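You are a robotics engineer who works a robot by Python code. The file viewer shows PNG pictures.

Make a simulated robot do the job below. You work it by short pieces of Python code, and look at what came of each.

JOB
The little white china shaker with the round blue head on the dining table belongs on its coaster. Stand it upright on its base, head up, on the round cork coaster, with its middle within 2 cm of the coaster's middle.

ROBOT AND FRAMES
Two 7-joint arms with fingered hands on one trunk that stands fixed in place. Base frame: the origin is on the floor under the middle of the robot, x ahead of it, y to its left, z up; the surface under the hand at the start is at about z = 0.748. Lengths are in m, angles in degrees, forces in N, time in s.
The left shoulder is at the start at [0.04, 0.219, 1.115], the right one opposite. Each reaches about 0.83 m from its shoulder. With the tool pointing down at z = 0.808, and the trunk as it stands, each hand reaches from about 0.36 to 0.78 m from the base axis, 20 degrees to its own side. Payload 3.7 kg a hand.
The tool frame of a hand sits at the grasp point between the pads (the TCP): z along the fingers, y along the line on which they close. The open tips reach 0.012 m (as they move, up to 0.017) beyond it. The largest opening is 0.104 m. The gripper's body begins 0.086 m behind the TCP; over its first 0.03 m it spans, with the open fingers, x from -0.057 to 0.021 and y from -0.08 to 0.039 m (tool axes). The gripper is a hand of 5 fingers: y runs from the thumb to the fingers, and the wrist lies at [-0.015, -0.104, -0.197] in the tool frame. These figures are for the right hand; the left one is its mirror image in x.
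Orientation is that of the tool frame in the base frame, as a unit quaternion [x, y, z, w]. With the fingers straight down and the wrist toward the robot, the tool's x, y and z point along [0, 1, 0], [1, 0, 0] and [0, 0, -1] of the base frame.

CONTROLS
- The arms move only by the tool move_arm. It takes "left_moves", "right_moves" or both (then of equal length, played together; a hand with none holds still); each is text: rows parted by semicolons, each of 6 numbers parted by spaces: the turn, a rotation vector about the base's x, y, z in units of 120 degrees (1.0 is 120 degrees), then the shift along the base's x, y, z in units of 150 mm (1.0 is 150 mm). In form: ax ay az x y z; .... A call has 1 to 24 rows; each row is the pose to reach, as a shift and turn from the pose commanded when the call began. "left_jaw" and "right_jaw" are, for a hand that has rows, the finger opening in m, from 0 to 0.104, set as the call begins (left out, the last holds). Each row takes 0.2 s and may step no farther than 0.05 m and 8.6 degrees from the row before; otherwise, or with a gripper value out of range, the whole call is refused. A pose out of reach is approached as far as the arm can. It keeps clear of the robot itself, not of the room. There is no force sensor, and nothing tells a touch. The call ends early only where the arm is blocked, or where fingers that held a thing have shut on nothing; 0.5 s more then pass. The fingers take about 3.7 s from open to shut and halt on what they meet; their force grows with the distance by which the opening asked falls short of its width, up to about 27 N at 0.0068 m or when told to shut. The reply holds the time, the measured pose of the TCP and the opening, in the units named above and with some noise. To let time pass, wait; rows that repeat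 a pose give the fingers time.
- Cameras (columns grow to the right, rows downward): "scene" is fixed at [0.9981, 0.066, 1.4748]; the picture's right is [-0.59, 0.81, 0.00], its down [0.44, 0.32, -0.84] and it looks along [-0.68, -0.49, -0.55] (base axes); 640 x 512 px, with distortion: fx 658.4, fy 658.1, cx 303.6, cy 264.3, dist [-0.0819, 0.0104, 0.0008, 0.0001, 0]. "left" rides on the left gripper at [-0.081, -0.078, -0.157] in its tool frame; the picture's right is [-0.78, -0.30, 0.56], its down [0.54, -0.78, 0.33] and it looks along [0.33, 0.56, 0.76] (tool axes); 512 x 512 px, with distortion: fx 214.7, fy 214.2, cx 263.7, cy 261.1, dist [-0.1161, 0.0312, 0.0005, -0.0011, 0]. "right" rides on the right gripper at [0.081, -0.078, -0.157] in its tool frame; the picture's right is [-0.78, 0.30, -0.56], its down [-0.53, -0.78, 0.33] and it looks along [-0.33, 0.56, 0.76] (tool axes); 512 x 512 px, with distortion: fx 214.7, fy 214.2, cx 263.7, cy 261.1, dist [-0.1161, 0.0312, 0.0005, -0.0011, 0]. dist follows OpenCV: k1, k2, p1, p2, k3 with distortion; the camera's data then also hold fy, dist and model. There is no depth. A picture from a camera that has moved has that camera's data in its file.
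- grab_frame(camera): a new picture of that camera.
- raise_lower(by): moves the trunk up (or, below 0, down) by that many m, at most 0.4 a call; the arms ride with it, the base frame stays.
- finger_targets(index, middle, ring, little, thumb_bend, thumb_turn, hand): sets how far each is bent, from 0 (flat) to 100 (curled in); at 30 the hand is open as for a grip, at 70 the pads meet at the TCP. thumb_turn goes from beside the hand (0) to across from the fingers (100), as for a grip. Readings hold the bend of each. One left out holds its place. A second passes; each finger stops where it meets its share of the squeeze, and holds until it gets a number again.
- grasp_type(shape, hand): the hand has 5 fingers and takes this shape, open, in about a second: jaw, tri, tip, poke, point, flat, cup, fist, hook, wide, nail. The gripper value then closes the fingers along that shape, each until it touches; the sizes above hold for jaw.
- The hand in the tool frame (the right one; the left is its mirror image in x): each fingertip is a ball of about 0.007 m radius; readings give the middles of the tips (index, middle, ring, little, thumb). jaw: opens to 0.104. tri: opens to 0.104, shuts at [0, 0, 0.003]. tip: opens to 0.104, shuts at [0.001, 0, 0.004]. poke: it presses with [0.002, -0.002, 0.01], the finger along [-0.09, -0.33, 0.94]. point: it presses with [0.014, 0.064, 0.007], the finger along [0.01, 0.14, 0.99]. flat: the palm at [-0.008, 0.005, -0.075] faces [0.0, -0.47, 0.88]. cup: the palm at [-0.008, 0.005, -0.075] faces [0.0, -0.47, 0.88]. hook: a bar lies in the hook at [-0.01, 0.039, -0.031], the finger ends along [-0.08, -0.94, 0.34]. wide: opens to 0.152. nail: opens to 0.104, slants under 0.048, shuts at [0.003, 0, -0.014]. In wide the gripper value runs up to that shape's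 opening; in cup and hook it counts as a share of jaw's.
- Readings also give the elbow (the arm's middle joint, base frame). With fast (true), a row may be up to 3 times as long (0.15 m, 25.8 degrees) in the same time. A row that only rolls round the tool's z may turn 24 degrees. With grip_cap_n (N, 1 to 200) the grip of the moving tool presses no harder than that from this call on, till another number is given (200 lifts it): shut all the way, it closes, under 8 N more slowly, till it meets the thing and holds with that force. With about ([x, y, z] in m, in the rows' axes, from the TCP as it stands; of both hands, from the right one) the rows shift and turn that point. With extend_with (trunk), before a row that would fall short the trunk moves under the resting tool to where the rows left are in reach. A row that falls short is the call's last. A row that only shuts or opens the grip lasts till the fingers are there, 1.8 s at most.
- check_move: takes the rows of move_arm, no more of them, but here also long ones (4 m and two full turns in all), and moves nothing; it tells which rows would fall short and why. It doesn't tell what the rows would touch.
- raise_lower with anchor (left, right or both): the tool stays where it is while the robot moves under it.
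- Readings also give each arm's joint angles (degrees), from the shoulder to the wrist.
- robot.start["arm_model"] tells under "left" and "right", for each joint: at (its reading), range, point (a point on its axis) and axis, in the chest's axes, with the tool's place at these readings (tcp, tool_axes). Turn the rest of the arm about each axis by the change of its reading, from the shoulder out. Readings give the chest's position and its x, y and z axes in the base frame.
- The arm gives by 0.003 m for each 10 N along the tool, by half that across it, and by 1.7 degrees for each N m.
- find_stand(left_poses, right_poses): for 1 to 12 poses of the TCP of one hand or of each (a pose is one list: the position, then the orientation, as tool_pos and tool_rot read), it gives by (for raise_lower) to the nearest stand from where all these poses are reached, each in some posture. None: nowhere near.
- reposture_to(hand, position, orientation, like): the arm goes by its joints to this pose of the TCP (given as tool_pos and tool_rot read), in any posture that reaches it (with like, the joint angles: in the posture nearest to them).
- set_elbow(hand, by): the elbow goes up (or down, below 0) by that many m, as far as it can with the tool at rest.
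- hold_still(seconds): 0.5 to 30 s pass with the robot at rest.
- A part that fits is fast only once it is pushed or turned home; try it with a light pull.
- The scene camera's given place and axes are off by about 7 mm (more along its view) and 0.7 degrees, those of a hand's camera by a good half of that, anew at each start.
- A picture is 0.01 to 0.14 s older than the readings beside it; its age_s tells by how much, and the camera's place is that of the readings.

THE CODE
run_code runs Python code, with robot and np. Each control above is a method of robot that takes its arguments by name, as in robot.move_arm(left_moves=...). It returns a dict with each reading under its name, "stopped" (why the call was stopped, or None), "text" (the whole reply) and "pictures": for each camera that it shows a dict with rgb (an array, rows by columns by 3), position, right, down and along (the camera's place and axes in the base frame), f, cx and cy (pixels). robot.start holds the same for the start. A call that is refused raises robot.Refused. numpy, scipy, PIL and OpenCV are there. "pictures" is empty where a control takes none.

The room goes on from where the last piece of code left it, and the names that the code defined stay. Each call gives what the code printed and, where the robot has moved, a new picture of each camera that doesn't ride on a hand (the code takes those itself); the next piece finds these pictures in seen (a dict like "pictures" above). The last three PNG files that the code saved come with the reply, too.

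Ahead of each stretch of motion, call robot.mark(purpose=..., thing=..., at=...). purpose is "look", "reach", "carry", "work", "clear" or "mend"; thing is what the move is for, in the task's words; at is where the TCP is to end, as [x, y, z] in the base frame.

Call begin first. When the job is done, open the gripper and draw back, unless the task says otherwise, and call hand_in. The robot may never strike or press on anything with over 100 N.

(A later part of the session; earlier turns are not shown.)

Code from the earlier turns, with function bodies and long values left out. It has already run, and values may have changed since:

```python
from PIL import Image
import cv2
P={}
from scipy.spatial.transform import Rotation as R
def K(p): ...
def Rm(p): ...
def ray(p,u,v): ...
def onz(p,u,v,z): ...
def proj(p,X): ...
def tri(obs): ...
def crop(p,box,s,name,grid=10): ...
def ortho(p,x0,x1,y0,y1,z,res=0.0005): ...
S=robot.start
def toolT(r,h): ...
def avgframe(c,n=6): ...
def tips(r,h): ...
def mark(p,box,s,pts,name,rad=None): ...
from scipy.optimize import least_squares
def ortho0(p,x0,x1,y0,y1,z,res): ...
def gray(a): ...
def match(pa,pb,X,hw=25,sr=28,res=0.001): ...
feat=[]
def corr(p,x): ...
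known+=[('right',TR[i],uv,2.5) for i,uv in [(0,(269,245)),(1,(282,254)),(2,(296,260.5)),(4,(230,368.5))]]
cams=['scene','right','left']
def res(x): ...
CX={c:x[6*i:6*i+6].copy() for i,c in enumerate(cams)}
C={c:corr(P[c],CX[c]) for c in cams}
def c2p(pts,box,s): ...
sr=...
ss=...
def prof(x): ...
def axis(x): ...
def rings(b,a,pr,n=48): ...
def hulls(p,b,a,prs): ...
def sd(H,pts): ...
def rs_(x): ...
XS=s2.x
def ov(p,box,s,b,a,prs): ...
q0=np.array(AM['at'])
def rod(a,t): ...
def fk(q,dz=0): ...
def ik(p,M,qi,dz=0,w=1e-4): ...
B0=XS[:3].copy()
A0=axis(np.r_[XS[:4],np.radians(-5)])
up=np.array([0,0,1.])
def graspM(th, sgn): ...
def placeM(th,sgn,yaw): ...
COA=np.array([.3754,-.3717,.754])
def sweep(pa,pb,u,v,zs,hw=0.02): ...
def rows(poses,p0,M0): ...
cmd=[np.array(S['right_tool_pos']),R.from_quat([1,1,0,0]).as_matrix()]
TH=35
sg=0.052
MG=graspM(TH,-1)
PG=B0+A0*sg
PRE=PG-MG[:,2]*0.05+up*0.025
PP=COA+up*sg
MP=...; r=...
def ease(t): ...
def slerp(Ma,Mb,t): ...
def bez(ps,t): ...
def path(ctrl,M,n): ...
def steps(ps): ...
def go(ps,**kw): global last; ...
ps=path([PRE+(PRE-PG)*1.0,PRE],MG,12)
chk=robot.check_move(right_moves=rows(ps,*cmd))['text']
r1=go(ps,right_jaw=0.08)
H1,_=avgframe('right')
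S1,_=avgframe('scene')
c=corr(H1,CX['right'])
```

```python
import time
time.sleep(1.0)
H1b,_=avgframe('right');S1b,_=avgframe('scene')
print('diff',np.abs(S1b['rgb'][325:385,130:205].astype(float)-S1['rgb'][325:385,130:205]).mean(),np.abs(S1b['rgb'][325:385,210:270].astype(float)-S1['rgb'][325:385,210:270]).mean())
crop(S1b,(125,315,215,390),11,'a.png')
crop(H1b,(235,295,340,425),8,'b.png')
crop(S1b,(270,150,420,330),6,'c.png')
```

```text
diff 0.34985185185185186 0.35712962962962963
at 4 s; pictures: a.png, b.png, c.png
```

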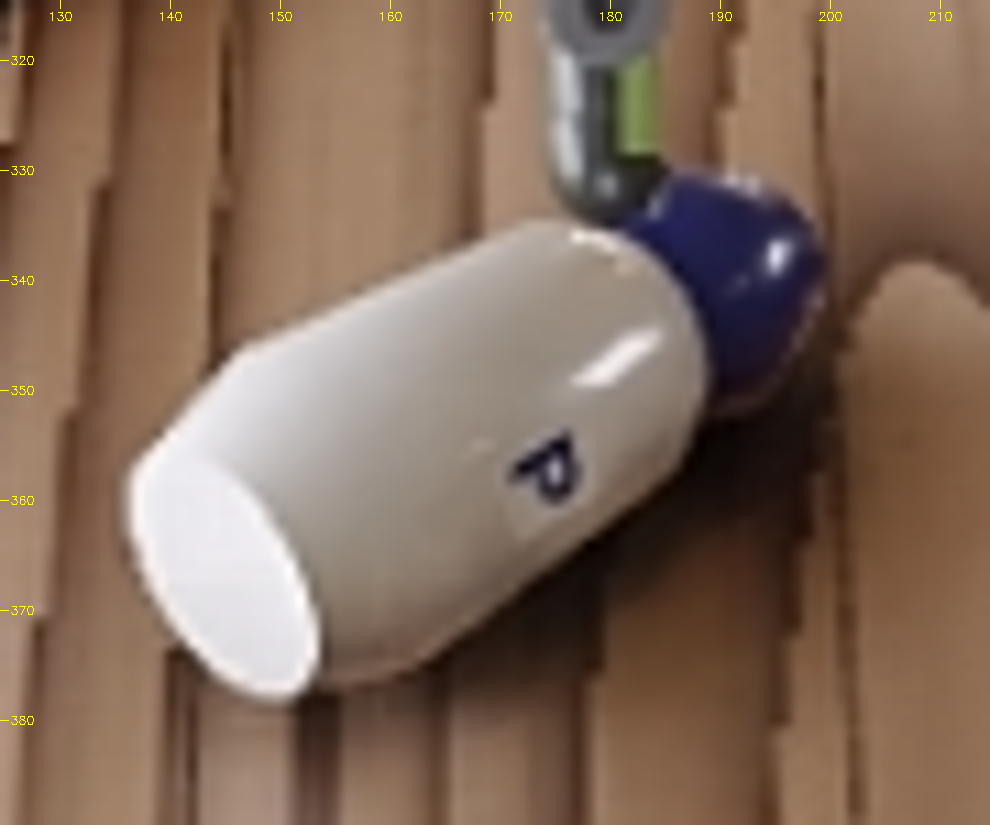

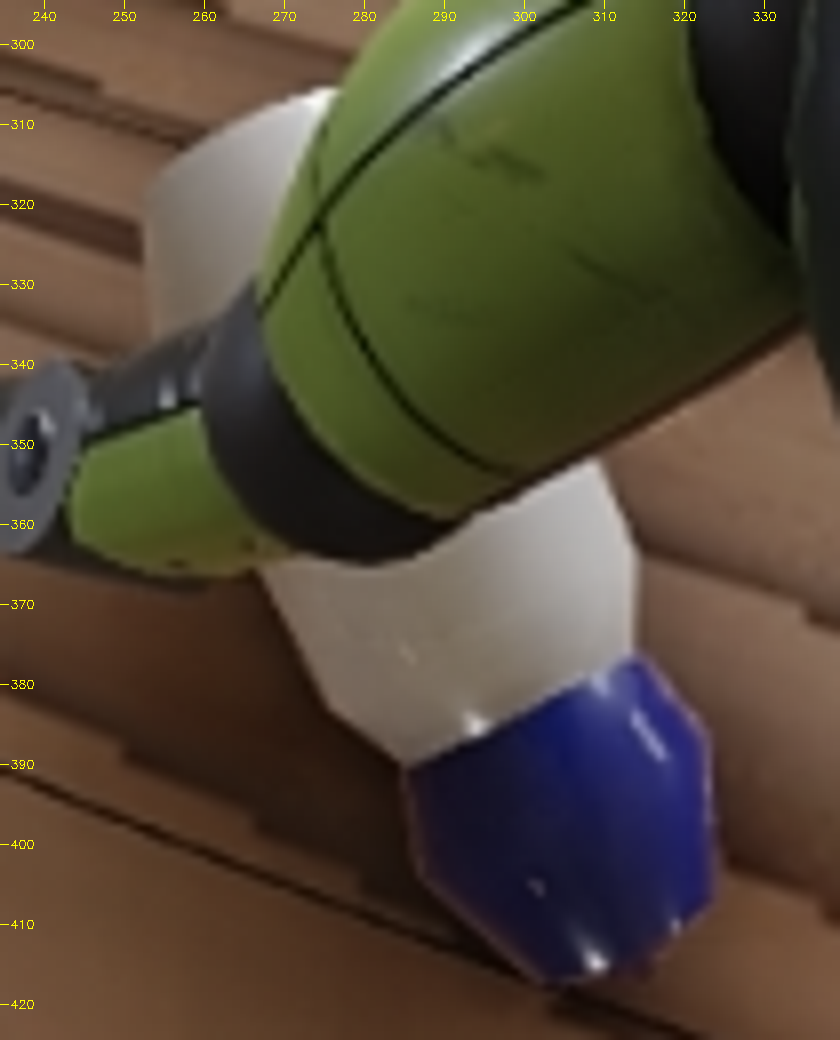

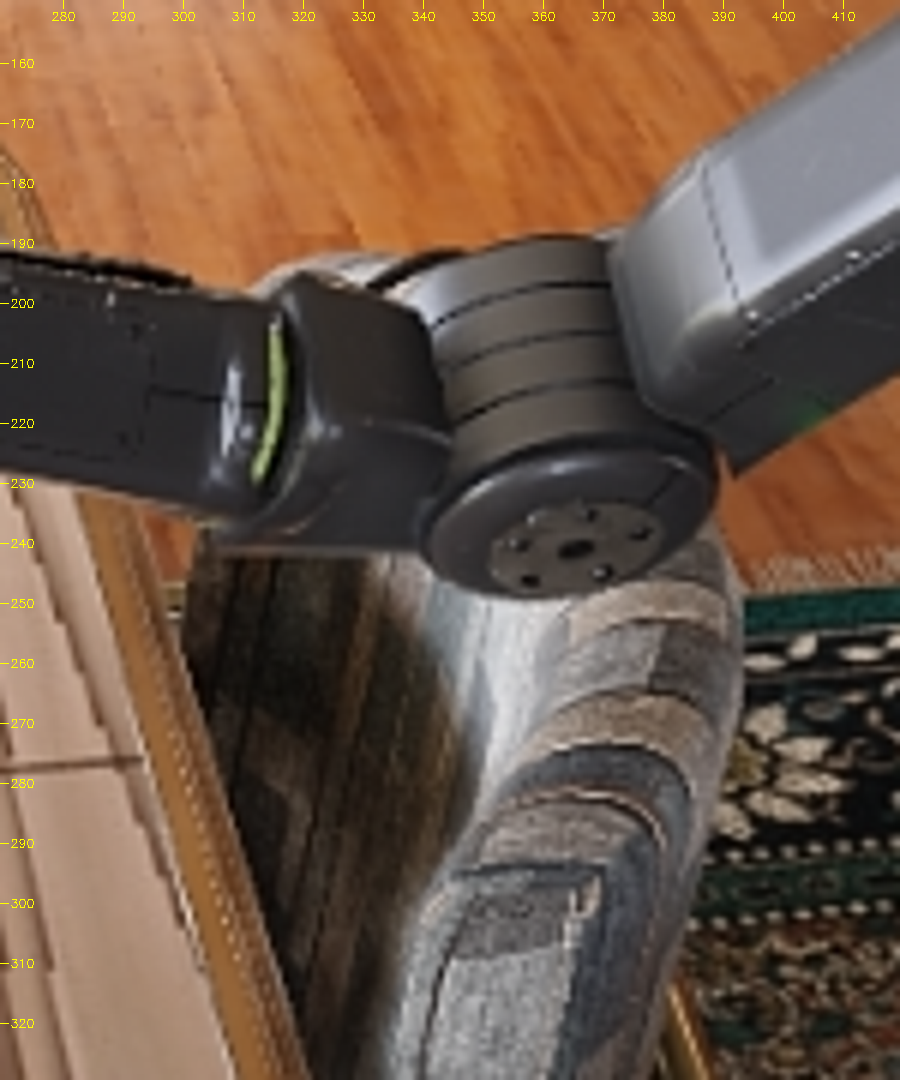

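```python
V={'scene':(P['scene'],0),'right':(P['right'],1),'left':(P['left'],2),'h1':(H1b,1)}
c1=corr(H1b,CX['right'])
feat2=list(feat)
for X in [(0.49,-0.27,.75),(0.53,-0.31,.75),(0.45,-0.33,.75),(0.62,-0.60,.75),(0.74,-0.535,.75),(0.46,-0.42,.75),(0.645,-0.35,.826),(0.68,-0.41,.826),(0.60,-0.38,.826),(0.67,-0.45,.826)]:
    a,b,s,d=match(C['right'],c1,X,hw=20,sr=12);print(X,round(s,2),np.round(d*1000,1))
    if s>0.85: feat2.append(({'right':a,'h1':b},X[2]<.8))
def bundle(V,feat,known):
    X0=np.array([tri([(V[c][0],*uv) for c,uv in f.items()])[0] for f,_ in feat]);nv=len(V);names=list(V)
    def cams_(x): return {n:corr(V[n][0],x[6*V[n][1]:6*V[n][1]+6]+x[19+6*i:25+6*i]) for i,n in enumerate(names)}
    def res(x):
        Cc=cams_(x);zt=x[18];Xs=x[19+6*nv:].reshape(-1,3);r=[]
        r+=list(x[:3]/[.005,.005,.008])+list(x[3:6]/np.radians(.5))
        for k in (6,12): r+=list(x[k:k+3]/.003)+list(x[k+3:k+6]/np.radians(.3))
        r.append((zt-.748)/.003)
        r+=list(x[19:19+6*nv]/np.tile([.0004]*3+[np.radians(.06)]*3,nv))
        for c,X,uv,s in known: r+=list((proj(Cc[c],X)[0]-uv)/s)
        for (f,tb),X in zip(feat,Xs):
            for c,uv in f.items(): r+=list((proj(Cc[c],X)[0]-uv)/.3)
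            if tb: r.append((X[2]-zt)/.0003)
        return np.array(r)
    sol=least_squares(res,np.r_[np.zeros(18),.748,np.zeros(6*nv),X0.ravel()],loss='soft_l1',x_scale=0.001,max_nfev=40)
    return sol,cams_(sol.x)
T1=tips(r1,'right')
known2=[k for k in known if not(k[0]=='right' and k[2][1]>300)]+[('h1',T1[i],uv,1.5) for i,uv in [(0,(264.8,254)),(1,(277.3,262.7)),(2,(292,269.5))]]+[('scene',T1[4],(179.5,330),1.2)]
sol,CC=bundle(V,feat2,known2);x=sol.x
CX={c:x[6*i:6*i+6].copy() for i,c in enumerate(cams)}
for c in cams: print(c,np.round(CX[c][:3]*1000,1),np.round(np.degrees(CX[c][3:]),2))
ZT=x[18];print('table',ZT,sol.cost)
print('coaster',tri([(CC['scene'],303.1,382.3),(CC['right'],135.4,323.8)]))
ss1=c2p([(128,500),(133,470),(180,415),(238,354),(330,311),(430,266),(520,223),(555,218),(700,173),(760,180),(800,205),(826,255),(815,310),(785,375),(750,408),(700,425),(680,472),(600,534),(510,602),(425,664),(380,681),(320,688),(275,702),(220,680),(170,625),(138,560)],(125,315),11)
sh1=c2p([(325,88),(270,108),(210,138),(160,172),(143,200),(146,270),(152,335),(262,575),(295,642),(330,710),(400,765),(408,820),(420,875),(480,930),(540,980),(590,984),(650,962),(712,900),(714,820),(708,738),(675,692),(640,652),(638,560),(620,510),(598,462)],(235,295),8)
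def prof(x):
    L,rb,rm,sm,rs,s2,rn,sn,rh,sh,rt,st=x[10:22]
    return [(0,rb),(sm,rm),(s2,rs),(sn,rn)],[(sn,rn),(sh,rh),(st,rt),(L,.002)]
x0=np.r_[XS[:5],.51,-.555,.778,np.radians(175),np.radians(-5),XS[6:16],.012,.107]
def rs_(x):
    pr=prof(x);a=axis(x[:5]);b=axis(x[5:10])
    return np.r_[sd(hulls(CC['right'],x[:3],a,pr),sr),sd(hulls(CC['scene'],x[:3],a,pr),ss),sd(hulls(CC['scene'],x[5:8],b,pr),ss1),sd(hulls(CC['h1'],x[5:8],b,pr),sh1),(x-x0)/np.r_[[.05]*3,.5,.2,[.05]*3,.5,.2,[.01]*12]]
def numjac(f,n,h=2e-4): return lambda x:np.array([(f(x+e*h)-f(x-e*h))/(2*h) for e in np.eye(n)]).T
s3=least_squares(rs_,x0,jac=numjac(rs_,22),max_nfev=40);X2=s3.x;PR=prof(X2)
print(np.round(X2,4),np.degrees(X2[[3,4,8,9]]),np.std(s3.fun));print(np.round(PR,4))
Image.fromarray(np.hstack([ov(dict(CC['scene'],rgb=S1b['rgb']),(125,305,215,395),8,X2[5:8],axis(X2[5:10]),PR),ov(CC['h1'],(215,285,359,429),5,X2[5:8],axis(X2[5:10]),PR)])).save('a.png')
Image.fromarray(np.clip(np.abs(S1b['rgb'].astype(float)-P['scene']['rgb'])*4,0,255).astype('u1')).resize((1280,1024)).save('b.png')
```

```text
(0.49, -0.27, 0.75) 0.47 [ 9.5 -7.2  0. ]
(0.53, -0.31, 0.75) 0.97 [1.5 1.1 0. ]
(0.45, -0.33, 0.75) 0.35 [12. 11.  0.]
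(0.62, -0.6, 0.75) 0.74 [7.8 8.2 0. ]
(0.74, -0.535, 0.75) 0.6 [2.7 0.2 0. ]
(0.46, -0.42, 0.75) 0.99 [ 0.3 -0.3  0. ]
(0.645, -0.35, 0.826) 0.99 [ 1.8 -0.3  0. ]
(0.68, -0.41, 0.826) 0.99 [ 1.9 -0.3  0. ]
(0.6, -0.38, 0.826) 0.99 [ 1.3 -0.   0. ]
(0.67, -0.45, 0.826) 0.99 [ 1.7 -0.4  0. ]
scene [3.9 1.8 5.2] [0.09 0.52 0.16]
right [2.8 3.  3.6] [-0.21  0.09  0.16]
left [ 1.2  0.4 -0.9] [-0.06  0.02 -0.  ]
table 0.7504143714327518 9.357705867701503
coaster (array([ 0.37484877, -0.37255104,  0.7538096 ]), [np.float64(0.0009763947484306417), np.float64(0.0009763947484307097)])
[ 0.5621 -0.51    0.78   -2.3117 -0.1017  0.5131 -0.5793  0.7775  3.0961
 -0.0801  0.1114  0.0199  0.0261  0.0203  0.0219  0.0715  0.0167  0.0797
  0.0195  0.0924  0.0109  0.1092] [-132.45063121   -5.82611781  177.39238278   -4.59166699] 0.17457270180623116
[[[0.     0.0199]
  [0.0203 0.0261]
  [0.0715 0.0219]
  [0.0797 0.0167]]

 [[0.0797 0.0167]
  [0.0924 0.0195]
  [0.1092 0.0109]
  [0.1114 0.002 ]]]
at 4 s; pictures: a.png, b.png
```

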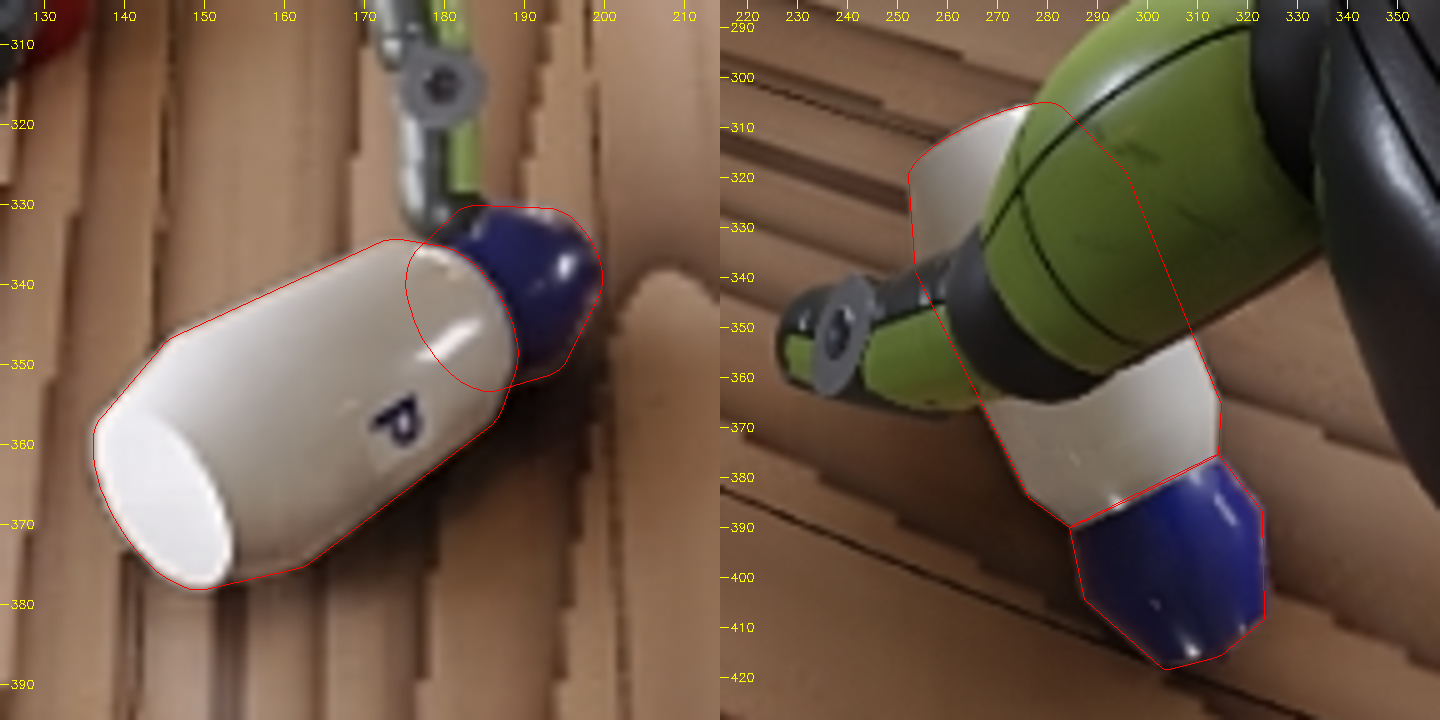

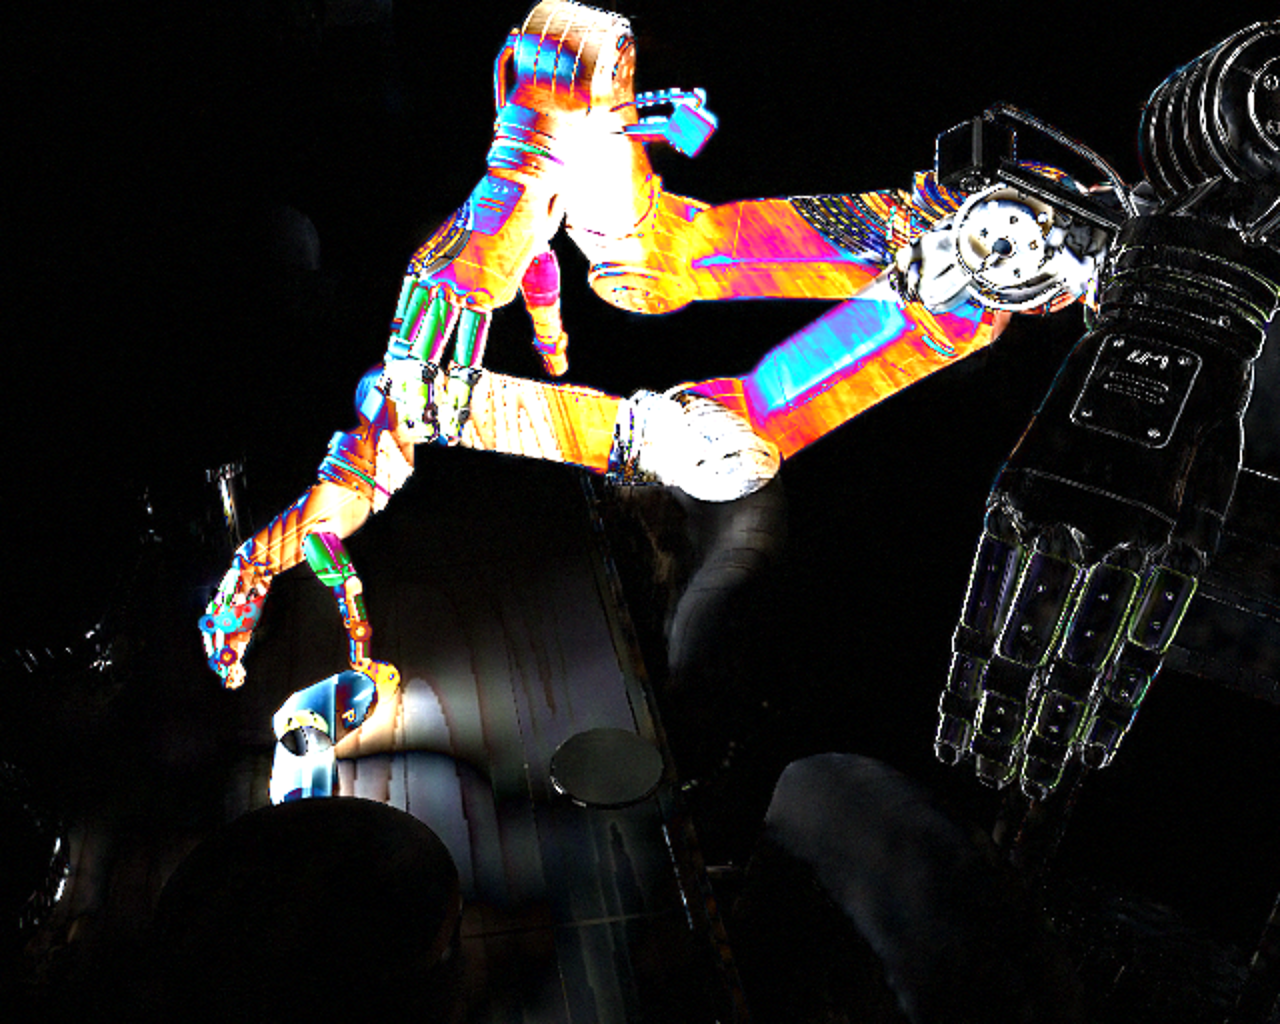

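```python
def jac(q,dz):
    p,M,_=fk(q,dz);J=[]
    for i in range(7):
        e=np.zeros(7);e[i]=.01;p2,M2,_=fk(q+e,dz);J.append(np.r_[p2-p,R.from_matrix(M2@M.T).as_rotvec()]/np.radians(.01))
    return p,M,np.array(J).T
def track(q,ps,dz=0):
    q=np.array(q,float);out=[]
    for p,M in ps:
        for k in range(8):
            a,B,J=jac(q,dz);e=np.r_[p-a,R.from_matrix(M@B.T).as_rotvec()]
            q=q+np.degrees(J.T@np.linalg.solve(J@J.T+1e-5*np.eye(6),e))*(.5 if k<4 else 1)
        out.append(q.copy())
    return out
print('model',np.round(track(q0,ps)[-1],1),'real',r1['right_joint angles'])
B0=X2[5:8].copy();A0=axis(X2[5:10]);COA=np.array([.3749,-.3724,.7545])
MG=graspM(TH,-1);PG=B0+A0*sg;print(PG);PG[2]=0.750+0.031
def elbow_up(q,by,dz=0):
    p,M,pts=fk(q,dz);zt=pts[3][2]+by
    def f(x):
        a,B,pp=fk(x,dz);return np.r_[a-p,.2*R.from_matrix(B@M.T).as_rotvec(),pp[3][2]-zt]
    return least_squares(f,q).x
def pth(p0,M0,ctrl,M,n): return [(bez([p0]+ctrl,ease(i/n)),slerp(M0,M,ease(i/n))) for i in range(1,n+1)]
PP=COA+up*sg
qn=np.array(r1['right_joint angles'])
for name,dz,eb in [('asis',0,0),('elbow',0,.1),('trunk',.11,0)]:
    q=qn
    for d in np.linspace(0,dz,6): q=track(q,[tuple(cmd)],d)[-1]
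    if eb:q=elbow_up(q,eb,dz)
    print(name,np.round(q),np.round(fk(q,dz)[2][3],3))
    qs=track(q,pth(*cmd,[PG+up*.06,PG],MG,10),dz);print('  grasp',np.round(qs[-1]),np.round(fk(qs[-1],dz)[2][[3,5]],3).tolist())
    for yaw in(-60,-75,-120):
        q2=track(qs[-1],pth(PG,MG,[PG+up*.1,PP+up*.05,PP],placeM(TH,-1,yaw),20),dz)
        print('  place',yaw,np.round(q2[-1]),np.round(fk(q2[-1],dz)[2][[3,5]],3).tolist(),'min elbow z',round(min(fk(x,dz)[2][3][2] for x in q2),3),'j4',round(max(x[3] for x in q2)),'j6',round(min(x[5] for x in q2)))
```

```text
model [ 13.5  41.6  31.6  77.5  54.9 -66.6  21.4] real [11.5, 42.6, 30.7, 78.6, 56.4, -65.2, 22.8]
[ 0.46132749 -0.57691808  0.77328926]
asis [ 12.  43.  30.  77.  57. -65.  22.] [ 0.106 -0.442  0.899]
  grasp [  7.  17.  33.  99.  -7. -66.  75.] [[0.095, -0.322, 0.82], [0.329, -0.466, 0.923]]
  place -60 [-24.  58. -11. 138. -17. -64.  10.] [[-0.011, -0.486, 0.951], [0.208, -0.292, 0.932]] min elbow z 0.82 j4 139 j6 -68
  place -75 [ -9.  50. -23. 136. -22. -84.  10.] [[0.025, -0.455, 0.903], [0.234, -0.252, 0.932]] min elbow z 0.82 j4 137 j6 -86
  place -120 [  20.   32.  -36.  113.  -30. -125.   21.] [[0.148, -0.376, 0.861], [0.361, -0.188, 0.932]] min elbow z 0.82 j4 120 j6 -125
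elbow [ -2.  68.   6.  77.  83. -38.  35.] [ 0.056 -0.514  0.999]
  grasp [ -5.  44.  12.  99.   4. -67. 110.] [[0.038, -0.442, 0.889], [0.329, -0.466, 0.923]]
  place -60 [-10.  73. -31. 138. -19. -70.  27.] [[0.038, -0.519, 1.01], [0.208, -0.292, 0.932]] min elbow z 0.891 j4 139 j6 -75
  place -75 [  6.  63. -43. 136. -17. -90.  26.] [[0.071, -0.494, 0.96], [0.234, -0.252, 0.932]] min elbow z 0.891 j4 137 j6 -92
  place -120 [  35.   44.  -58.  113.   -5. -131.   43.] [[0.188, -0.425, 0.924], [0.361, -0.188, 0.932]] min elbow z 0.891 j4 120 j6 -131
trunk [ 12.  37.  29.  63.  60. -53.   7.] [ 0.109 -0.415  0.985]
  grasp [ 12.   5.  45.  83. -14. -43.  65.] [[0.121, -0.26, 0.92], [0.329, -0.466, 0.923]]
  place -60 [-27.  34.  -8. 119. -31. -43.   1.] [[-0.063, -0.393, 0.98], [0.208, -0.292, 0.932]] min elbow z 0.915 j4 121 j6 -46
  place -75 [-21.  23. -10. 117. -38. -57.   1.] [[-0.045, -0.34, 0.944], [0.234, -0.252, 0.932]] min elbow z 0.914 j4 120 j6 -57
  place -120 [  2.   4.  -9.  97. -59. -91.  14.] [[0.072, -0.235, 0.909], [0.361, -0.188, 0.932]] min elbow z 0.909 j4 108 j6 -91
at 4 s; pictures: none, as the robot has not moved
```

```python
robot.mark(purpose='reach',thing='white china shaker',at=PG.tolist())
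r2=robot.raise_lower(by=0.11,anchor='right');print(r2['text'])
H2,_=avgframe('right');S2,_=avgframe('scene')
Image.fromarray(np.hstack([ov(corr(S2,CX['scene']),(125,305,215,395),8,B0,A0,PR),ov(corr(H2,CX['right']),(215,285,359,429),5,B0,A0,PR)])).save('a.png')
```

```text
clock: 5.9
left_tool_pos: [0.5609, -0.0339, 1.2474]
left_tool_rot: [0.707, 0.708, -0.001, -0.001]
left_grip_width: 0.1037
left_shape: jaw
left_bend: [30.0, 30.0, 30.0, 30.0, 30.0, 97.0]
left_fingertips: [[-0.0055, 0.0579, 0.003], [0.0113, 0.0591, 0.0038], [0.0279, 0.0596, -0.0007], [0.0431, 0.0562, -0.0192], [0.0008, -0.0597, 0.0023]]
left_joint angles: [102.5, 3.5, -65.2, 70.1, 58.6, -101.4, 58.1]
left_elbow: [0.3459, 0.2176, 1.3021]
right_tool_pos: [0.5056, -0.5703, 0.8446]
right_tool_rot: [0.86, 0.378, 0.314, -0.139]
right_grip_width: 0.0813
right_shape: jaw
right_bend: [39.0, 39.0, 39.0, 39.0, 39.0, 99.0]
right_fingertips: [[0.0064, 0.0472, 0.0044], [-0.0107, 0.0473, 0.0039], [-0.027, 0.048, 0.0002], [-0.0417, 0.0489, -0.0148], [-0.0004, -0.048, 0.0028]]
right_joint angles: [11.2, 35.9, 29.6, 64.3, 59.6, -53.1, 7.1]
right_elbow: [0.1083, -0.4133, 0.9839]
trunk travel left (down, up): [-0.462, 0.009]
chest position: [0.0032, -0.0037, 1.2299]
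chest axes: [[1.0, 0.0, -0.0025], [0.0, 1.0, 0.0023], [0.0025, -0.0023, 1.0]]
at 6 s; pictures: scene, a.png
```

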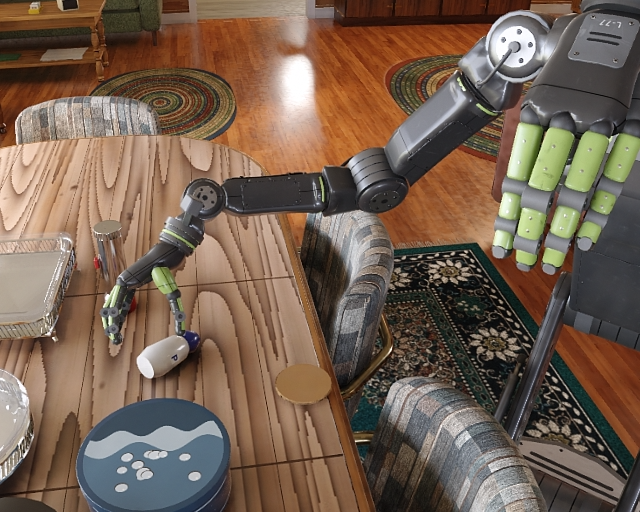

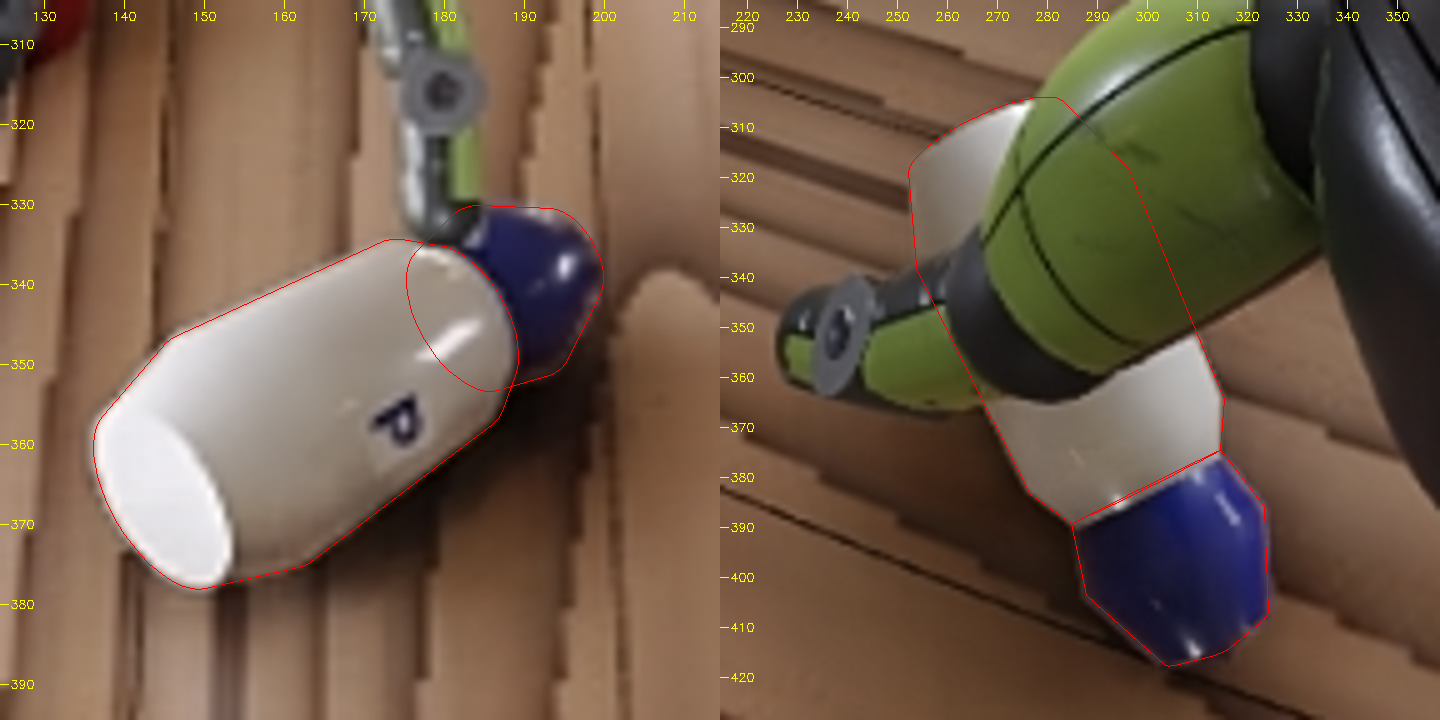

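```python
DZ=0.1105
cmd[0]=(np.array(r1['right_tool_pos'])+np.array(r2['right_tool_pos'])*2+cmd[0])/4
def sdist(X,b,a):
    s=(X-b)@a;r=np.linalg.norm(X-b-np.outer(s,a),axis=1)
    pr=np.array([(0,0)]+PR[0]+PR[1][1:]);d=np.vstack([np.linspace(p,q,20) for p,q in zip(pr,pr[1:])])
    return np.array([np.min(np.hypot(d[:,0]-si,d[:,1]-ri))*(-1 if 0<si<.111 and ri<np.interp(si,pr[1:,0],pr[1:,1]) else 1) for si,ri in zip(s,r)])
n=14
ps=[(bez([cmd[0],PG+up*.066+[.008,0,0],PG+up*.06,PG+up*.05,PG],ease(i/n)),slerp(cmd[1],MG,ease(min(1,i/9.5)))) for i in range(1,n+1)]
FT=np.array(r2['right_fingertips']);print(steps(ps))
cl=[]
for p,M in ps:
    T=p+FT@M.T;cl.append((sdist(T,B0,A0)-.007).min());print(np.round(p,3),np.round((sdist(T,B0,A0)-.007)*1000),round(T[:,2].min()-.007,4))
qs=track(r2['right_joint angles'],ps,DZ);print(np.round(qs[-1]),fk(qs[-1],DZ)[2][3])
chk=robot.check_move(right_moves=rows(ps,*cmd))['text'];print(chk)
assert chk.startswith('every') and min(cl)>.008
r3=go(ps)
H3,_=avgframe('right');S3,_=avgframe('scene')
Image.fromarray(ov(corr(S3,CX['scene']),(110,260,250,400),7,B0,A0,PR)).save('a.png')
Image.fromarray(ov(corr(H3,CX['right']),(170,200,370,400),5,B0,A0,PR)).save('b.png')
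```

```text
(np.float64(0.010780633692894453), np.float64(7.869531623463443))
[ 0.503 -0.571  0.845] [53. 42. 38. 47. 48.] 0.8201
[ 0.498 -0.572  0.845] [50. 41. 38. 46. 49.] 0.8204
[ 0.491 -0.573  0.845] [48. 40. 37. 47. 51.] 0.8205
[ 0.483 -0.574  0.845] [48. 39. 37. 49. 52.] 0.8201
[ 0.476 -0.575  0.843] [46. 39. 39. 50. 51.] 0.8188
[ 0.47  -0.576  0.841] [45. 40. 40. 49. 50.] 0.8162
[ 0.466 -0.577  0.836] [44. 39. 38. 45. 47.] 0.8121
[ 0.464 -0.577  0.83 ] [41. 36. 34. 41. 42.] 0.806
[ 0.462 -0.577  0.822] [36. 31. 29. 35. 36.] 0.7978
[ 0.462 -0.577  0.812] [30. 25. 24. 29. 29.] 0.7879
[ 0.461 -0.577  0.801] [24. 21. 21. 25. 24.] 0.7771
[ 0.461 -0.577  0.791] [19. 18. 19. 23. 20.] 0.767
[ 0.461 -0.577  0.784] [17. 17. 19. 22. 18.] 0.7595
[ 0.461 -0.577  0.781] [17. 17. 20. 23. 18.] 0.7566
[ 10.   7.  42.  82. -13. -44.  68.] [ 0.11193801 -0.26873621  0.9198207 ]
every row is in reach
right fingertips at the last pose, as now bent (base frame): [[0.466, -0.624, 0.781], [0.453, -0.624, 0.77], [0.438, -0.624, 0.763], [0.417, -0.624, 0.765], [0.465, -0.529, 0.778]]
stopped None err mm [-0.6 -0.4  0.6] deg [-0.05  0.18  0.39]
clock: 9.0
right_tool_pos: [0.4607, -0.5773, 0.7816]
right_tool_rot: [0.941, -0.018, 0.337, 0.007]
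right_grip_width: 0.0813
right_shape: jaw
right_bend: [39.0, 39.0, 39.0, 39.0, 39.0, 99.0]
right_fingertips: [[0.0064, 0.0472, 0.0044], [-0.0107, 0.0473, 0.0039], [-0.027, 0.048, 0.0002], [-0.0417, 0.0489, -0.0148], [-0.0004, -0.048, 0.0028]]
right_joint angles: [4.9, 13.0, 32.7, 82.7, -12.5, -45.2, 80.7]
right_elbow: [0.0814, -0.2998, 0.925]
right joints allow a turn about the tool's z of: [160.0, -160.0]
trunk travel left (down, up): [-0.462, 0.009]
chest position: [0.0028, -0.0011, 1.2292]
chest axes: [[1.0, 0.0, -0.0023], [0.0, 1.0, 0.0017], [0.0023, -0.0017, 1.0]]
at 9 s; pictures: scene, a.png, b.png
```

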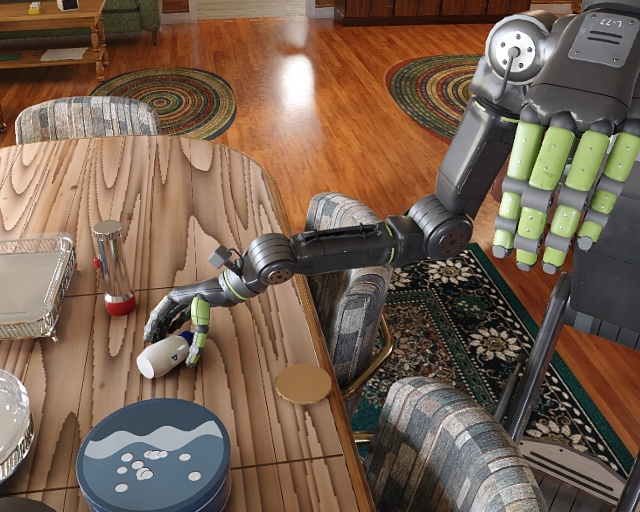

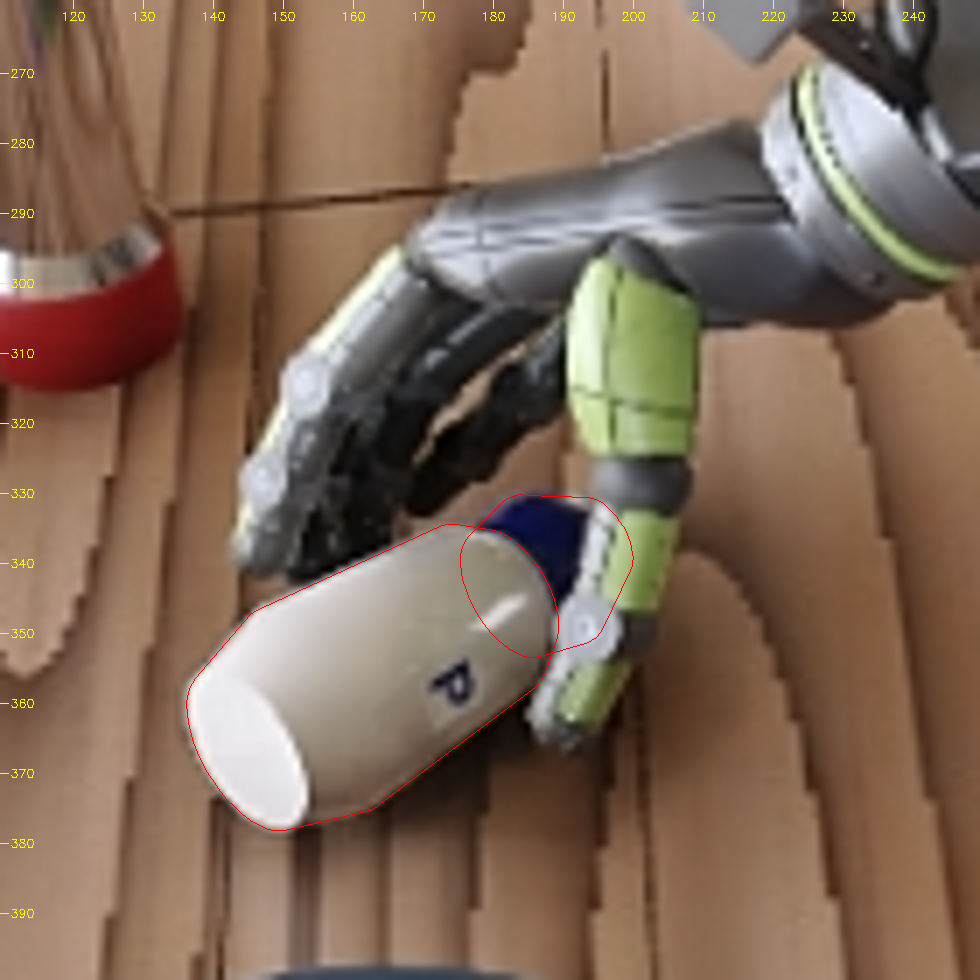

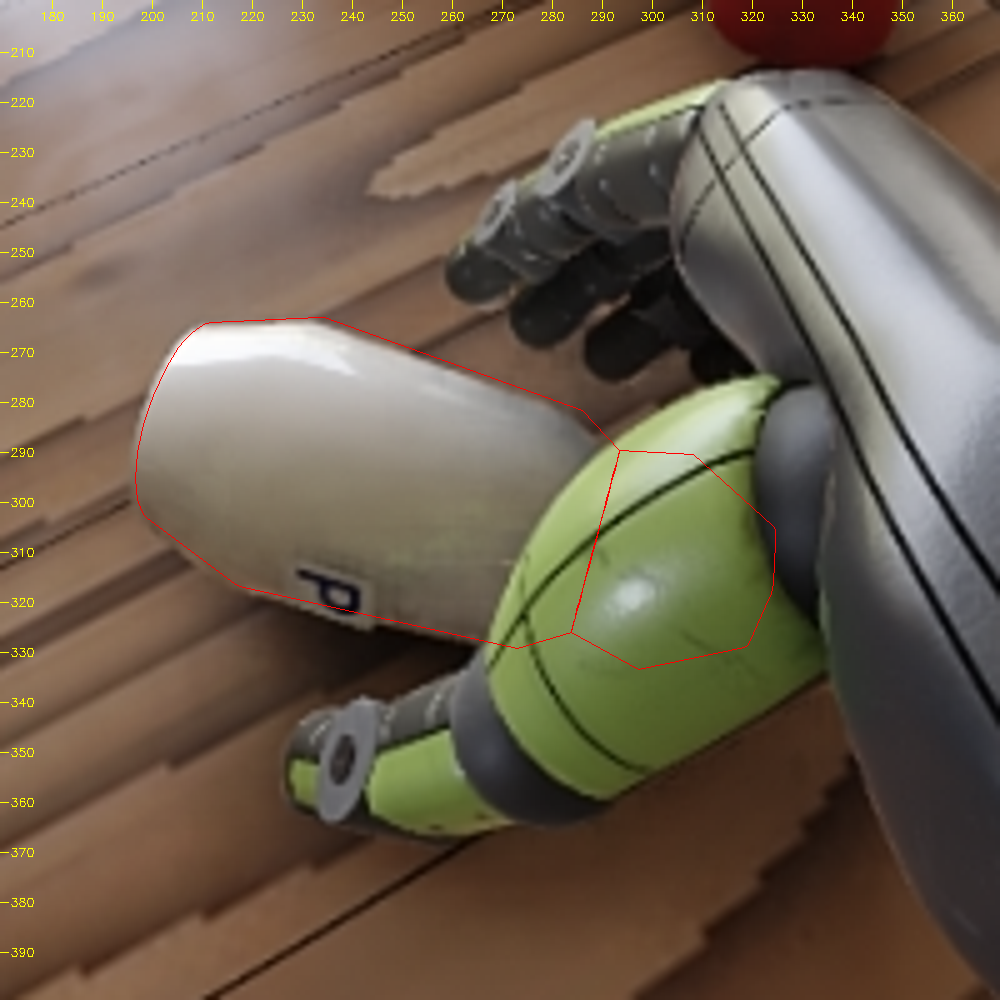

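```python
PG2=PG-up*.003
ps=[(PG-up*.002,MG)]+[(PG2,MG)]*6
r4=go(ps,right_jaw=0.035,grip_cap_n=18)
H4,_=avgframe('right');S4,_=avgframe('scene')
Image.fromarray(ov(corr(S4,CX['scene']),(110,260,250,400),7,B0,A0,PR)).save('a.png')
Image.fromarray(ov(corr(H4,CX['right']),(170,200,370,400),5,B0,A0,PR)).save('b.png')
print(np.round(tips(r4,'right'),4),np.round((sdist(tips(r4,'right'),B0,A0)-.007)*1000,1))
```

```text
stopped None err mm [-0.9 -1.   0.7] deg [0.13 0.07 0.22]
clock: 10.9
right_tool_pos: [0.4604, -0.5779, 0.7787]
right_tool_rot: [0.941, -0.02, 0.338, 0.006]
right_grip_width: 0.037
right_shape: jaw
right_bend: [55.0, 56.0, 60.0, 61.0, 55.0, 100.0]
right_fingertips: [[0.0061, 0.026, 0.0036], [-0.0114, 0.0259, 0.0038], [-0.0286, 0.0208, 0.0002], [-0.0438, 0.0215, -0.0125], [0.0014, -0.0293, 0.0031]]
right_joint angles: [4.9, 13.0, 32.8, 82.0, -12.6, -44.5, 80.8]
right_elbow: [0.0848, -0.3048, 0.9233]
right joints allow a turn about the tool's z of: [150.0, -150.0]
trunk travel left (down, up): [-0.462, 0.009]
chest position: [0.0029, -0.0012, 1.229]
chest axes: [[1.0, 0.0, -0.0024], [0.0, 1.0, 0.0018], [0.0024, -0.0018, 1.0]]
[[ 0.4663 -0.6042  0.7797]
 [ 0.4529 -0.6035  0.7685]
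 [ 0.4376 -0.5977  0.7603]
 [ 0.4178 -0.5976  0.7604]
 [ 0.4647 -0.5487  0.7773]] [-3.4 -2.5 -2.5 -1.2 -2.1]
at 11 s; pictures: scene, a.png, b.png
```

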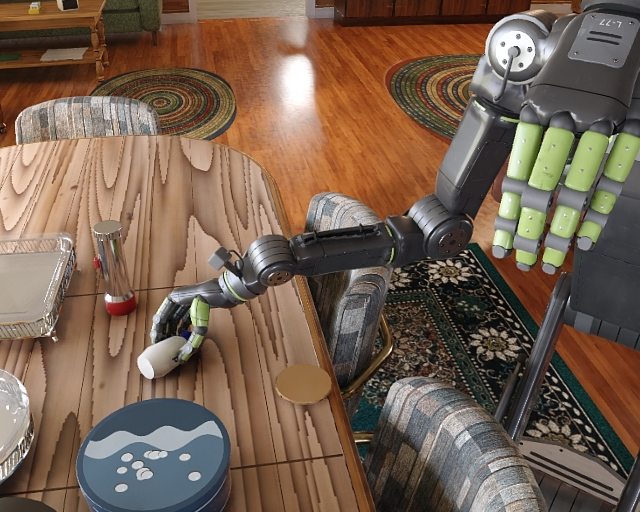

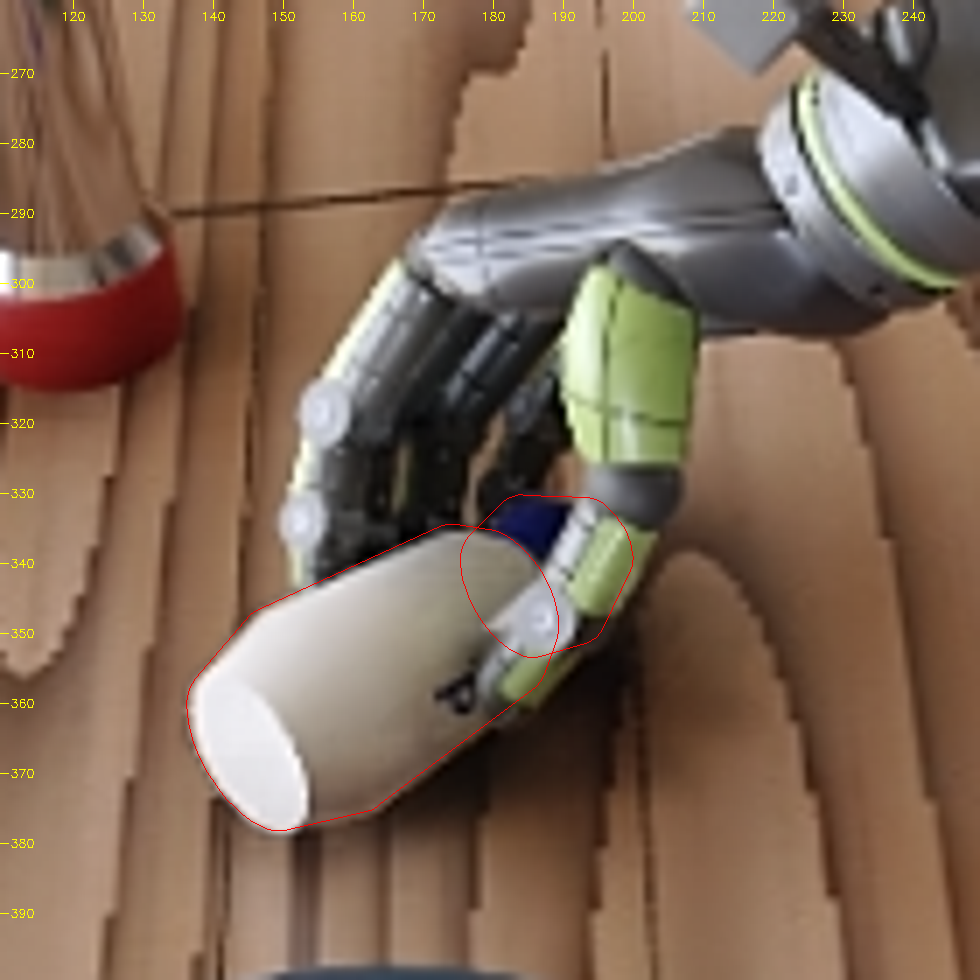

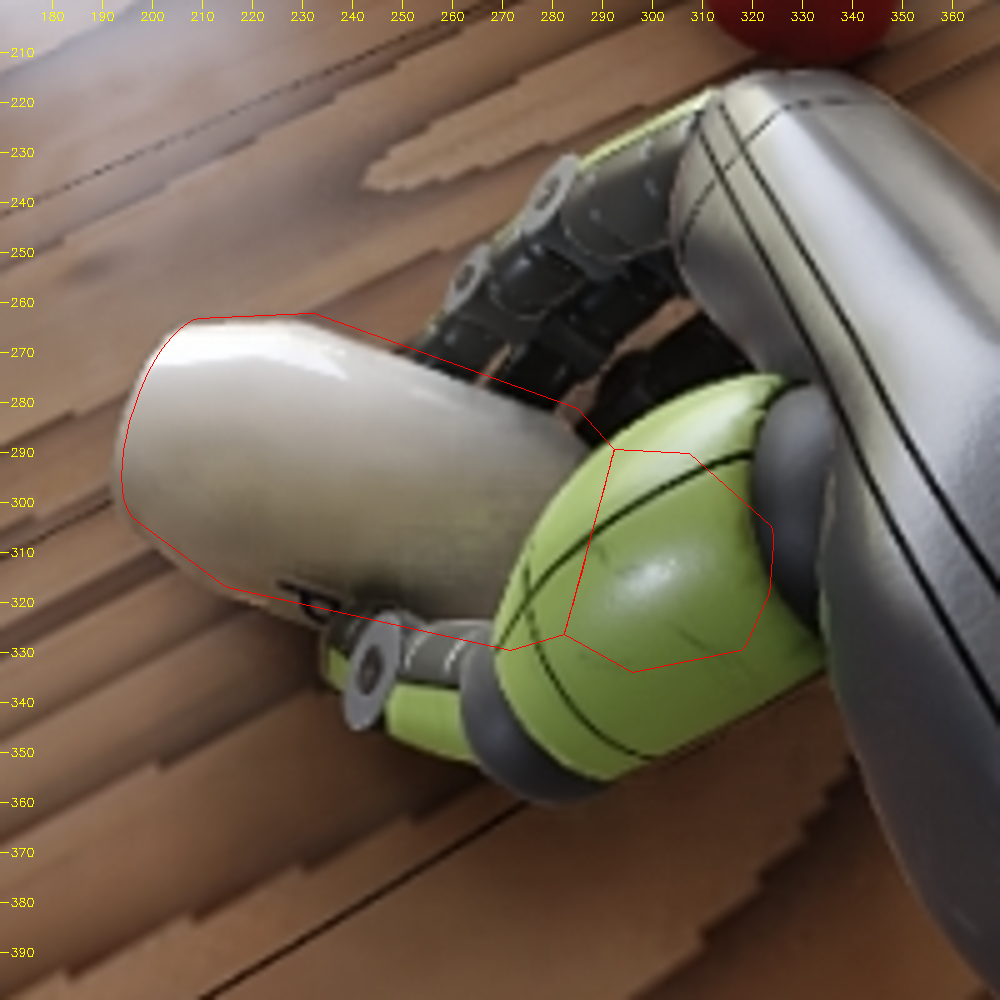

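```python
robot.mark(purpose='carry',thing='white china shaker',at=PP.tolist())
PL=PG2+np.array([-.003,.008,.045])
ps=[(PG2,MG)]+path([PG2+up*.025,PL],MG,5)
r5=go(ps,right_jaw=0.030)
H5,_=avgframe('right');S5,_=avgframe('scene')
t,q=toolT(r4,'right');bT=q.inv().apply(B0-t);aT=q.inv().apply(A0)
t,q=toolT(r5,'right');b=t+q.apply(bT);a=q.apply(aT)
Image.fromarray(ov(corr(S5,CX['scene']),(110,240,250,380),7,b,a,PR)).save('a.png')
Image.fromarray(ov(corr(H5,CX['right']),(170,200,370,400),5,b,a,PR)).save('b.png')
```

```text
stopped None err mm [-0.4  1.  -1.7] deg [0.35 0.18 0.3 ]
clock: 12.5
right_tool_pos: [0.4579, -0.5679, 0.8213]
right_tool_rot: [0.941, -0.02, 0.337, 0.004]
right_grip_width: 0.0351
right_shape: jaw
right_bend: [55.0, 55.0, 60.0, 61.0, 55.0, 100.0]
right_fingertips: [[0.0061, 0.026, 0.0036], [-0.0105, 0.0265, 0.0051], [-0.0276, 0.021, -0.0005], [-0.0438, 0.0215, -0.0125], [0.0002, -0.0294, 0.0026]]
right_joint angles: [4.2, 12.7, 32.9, 91.7, -10.9, -53.4, 78.3]
right_elbow: [0.0812, -0.2995, 0.9197]
right joints allow a turn about the tool's z of: [170.0, -350.0]
trunk travel left (down, up): [-0.462, 0.009]
chest position: [0.0029, -0.0011, 1.229]
chest axes: [[1.0, 0.0, -0.0024], [0.0, 1.0, 0.0017], [0.0024, -0.0017, 1.0]]
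at 13 s; pictures: scene, a.png, b.png
```

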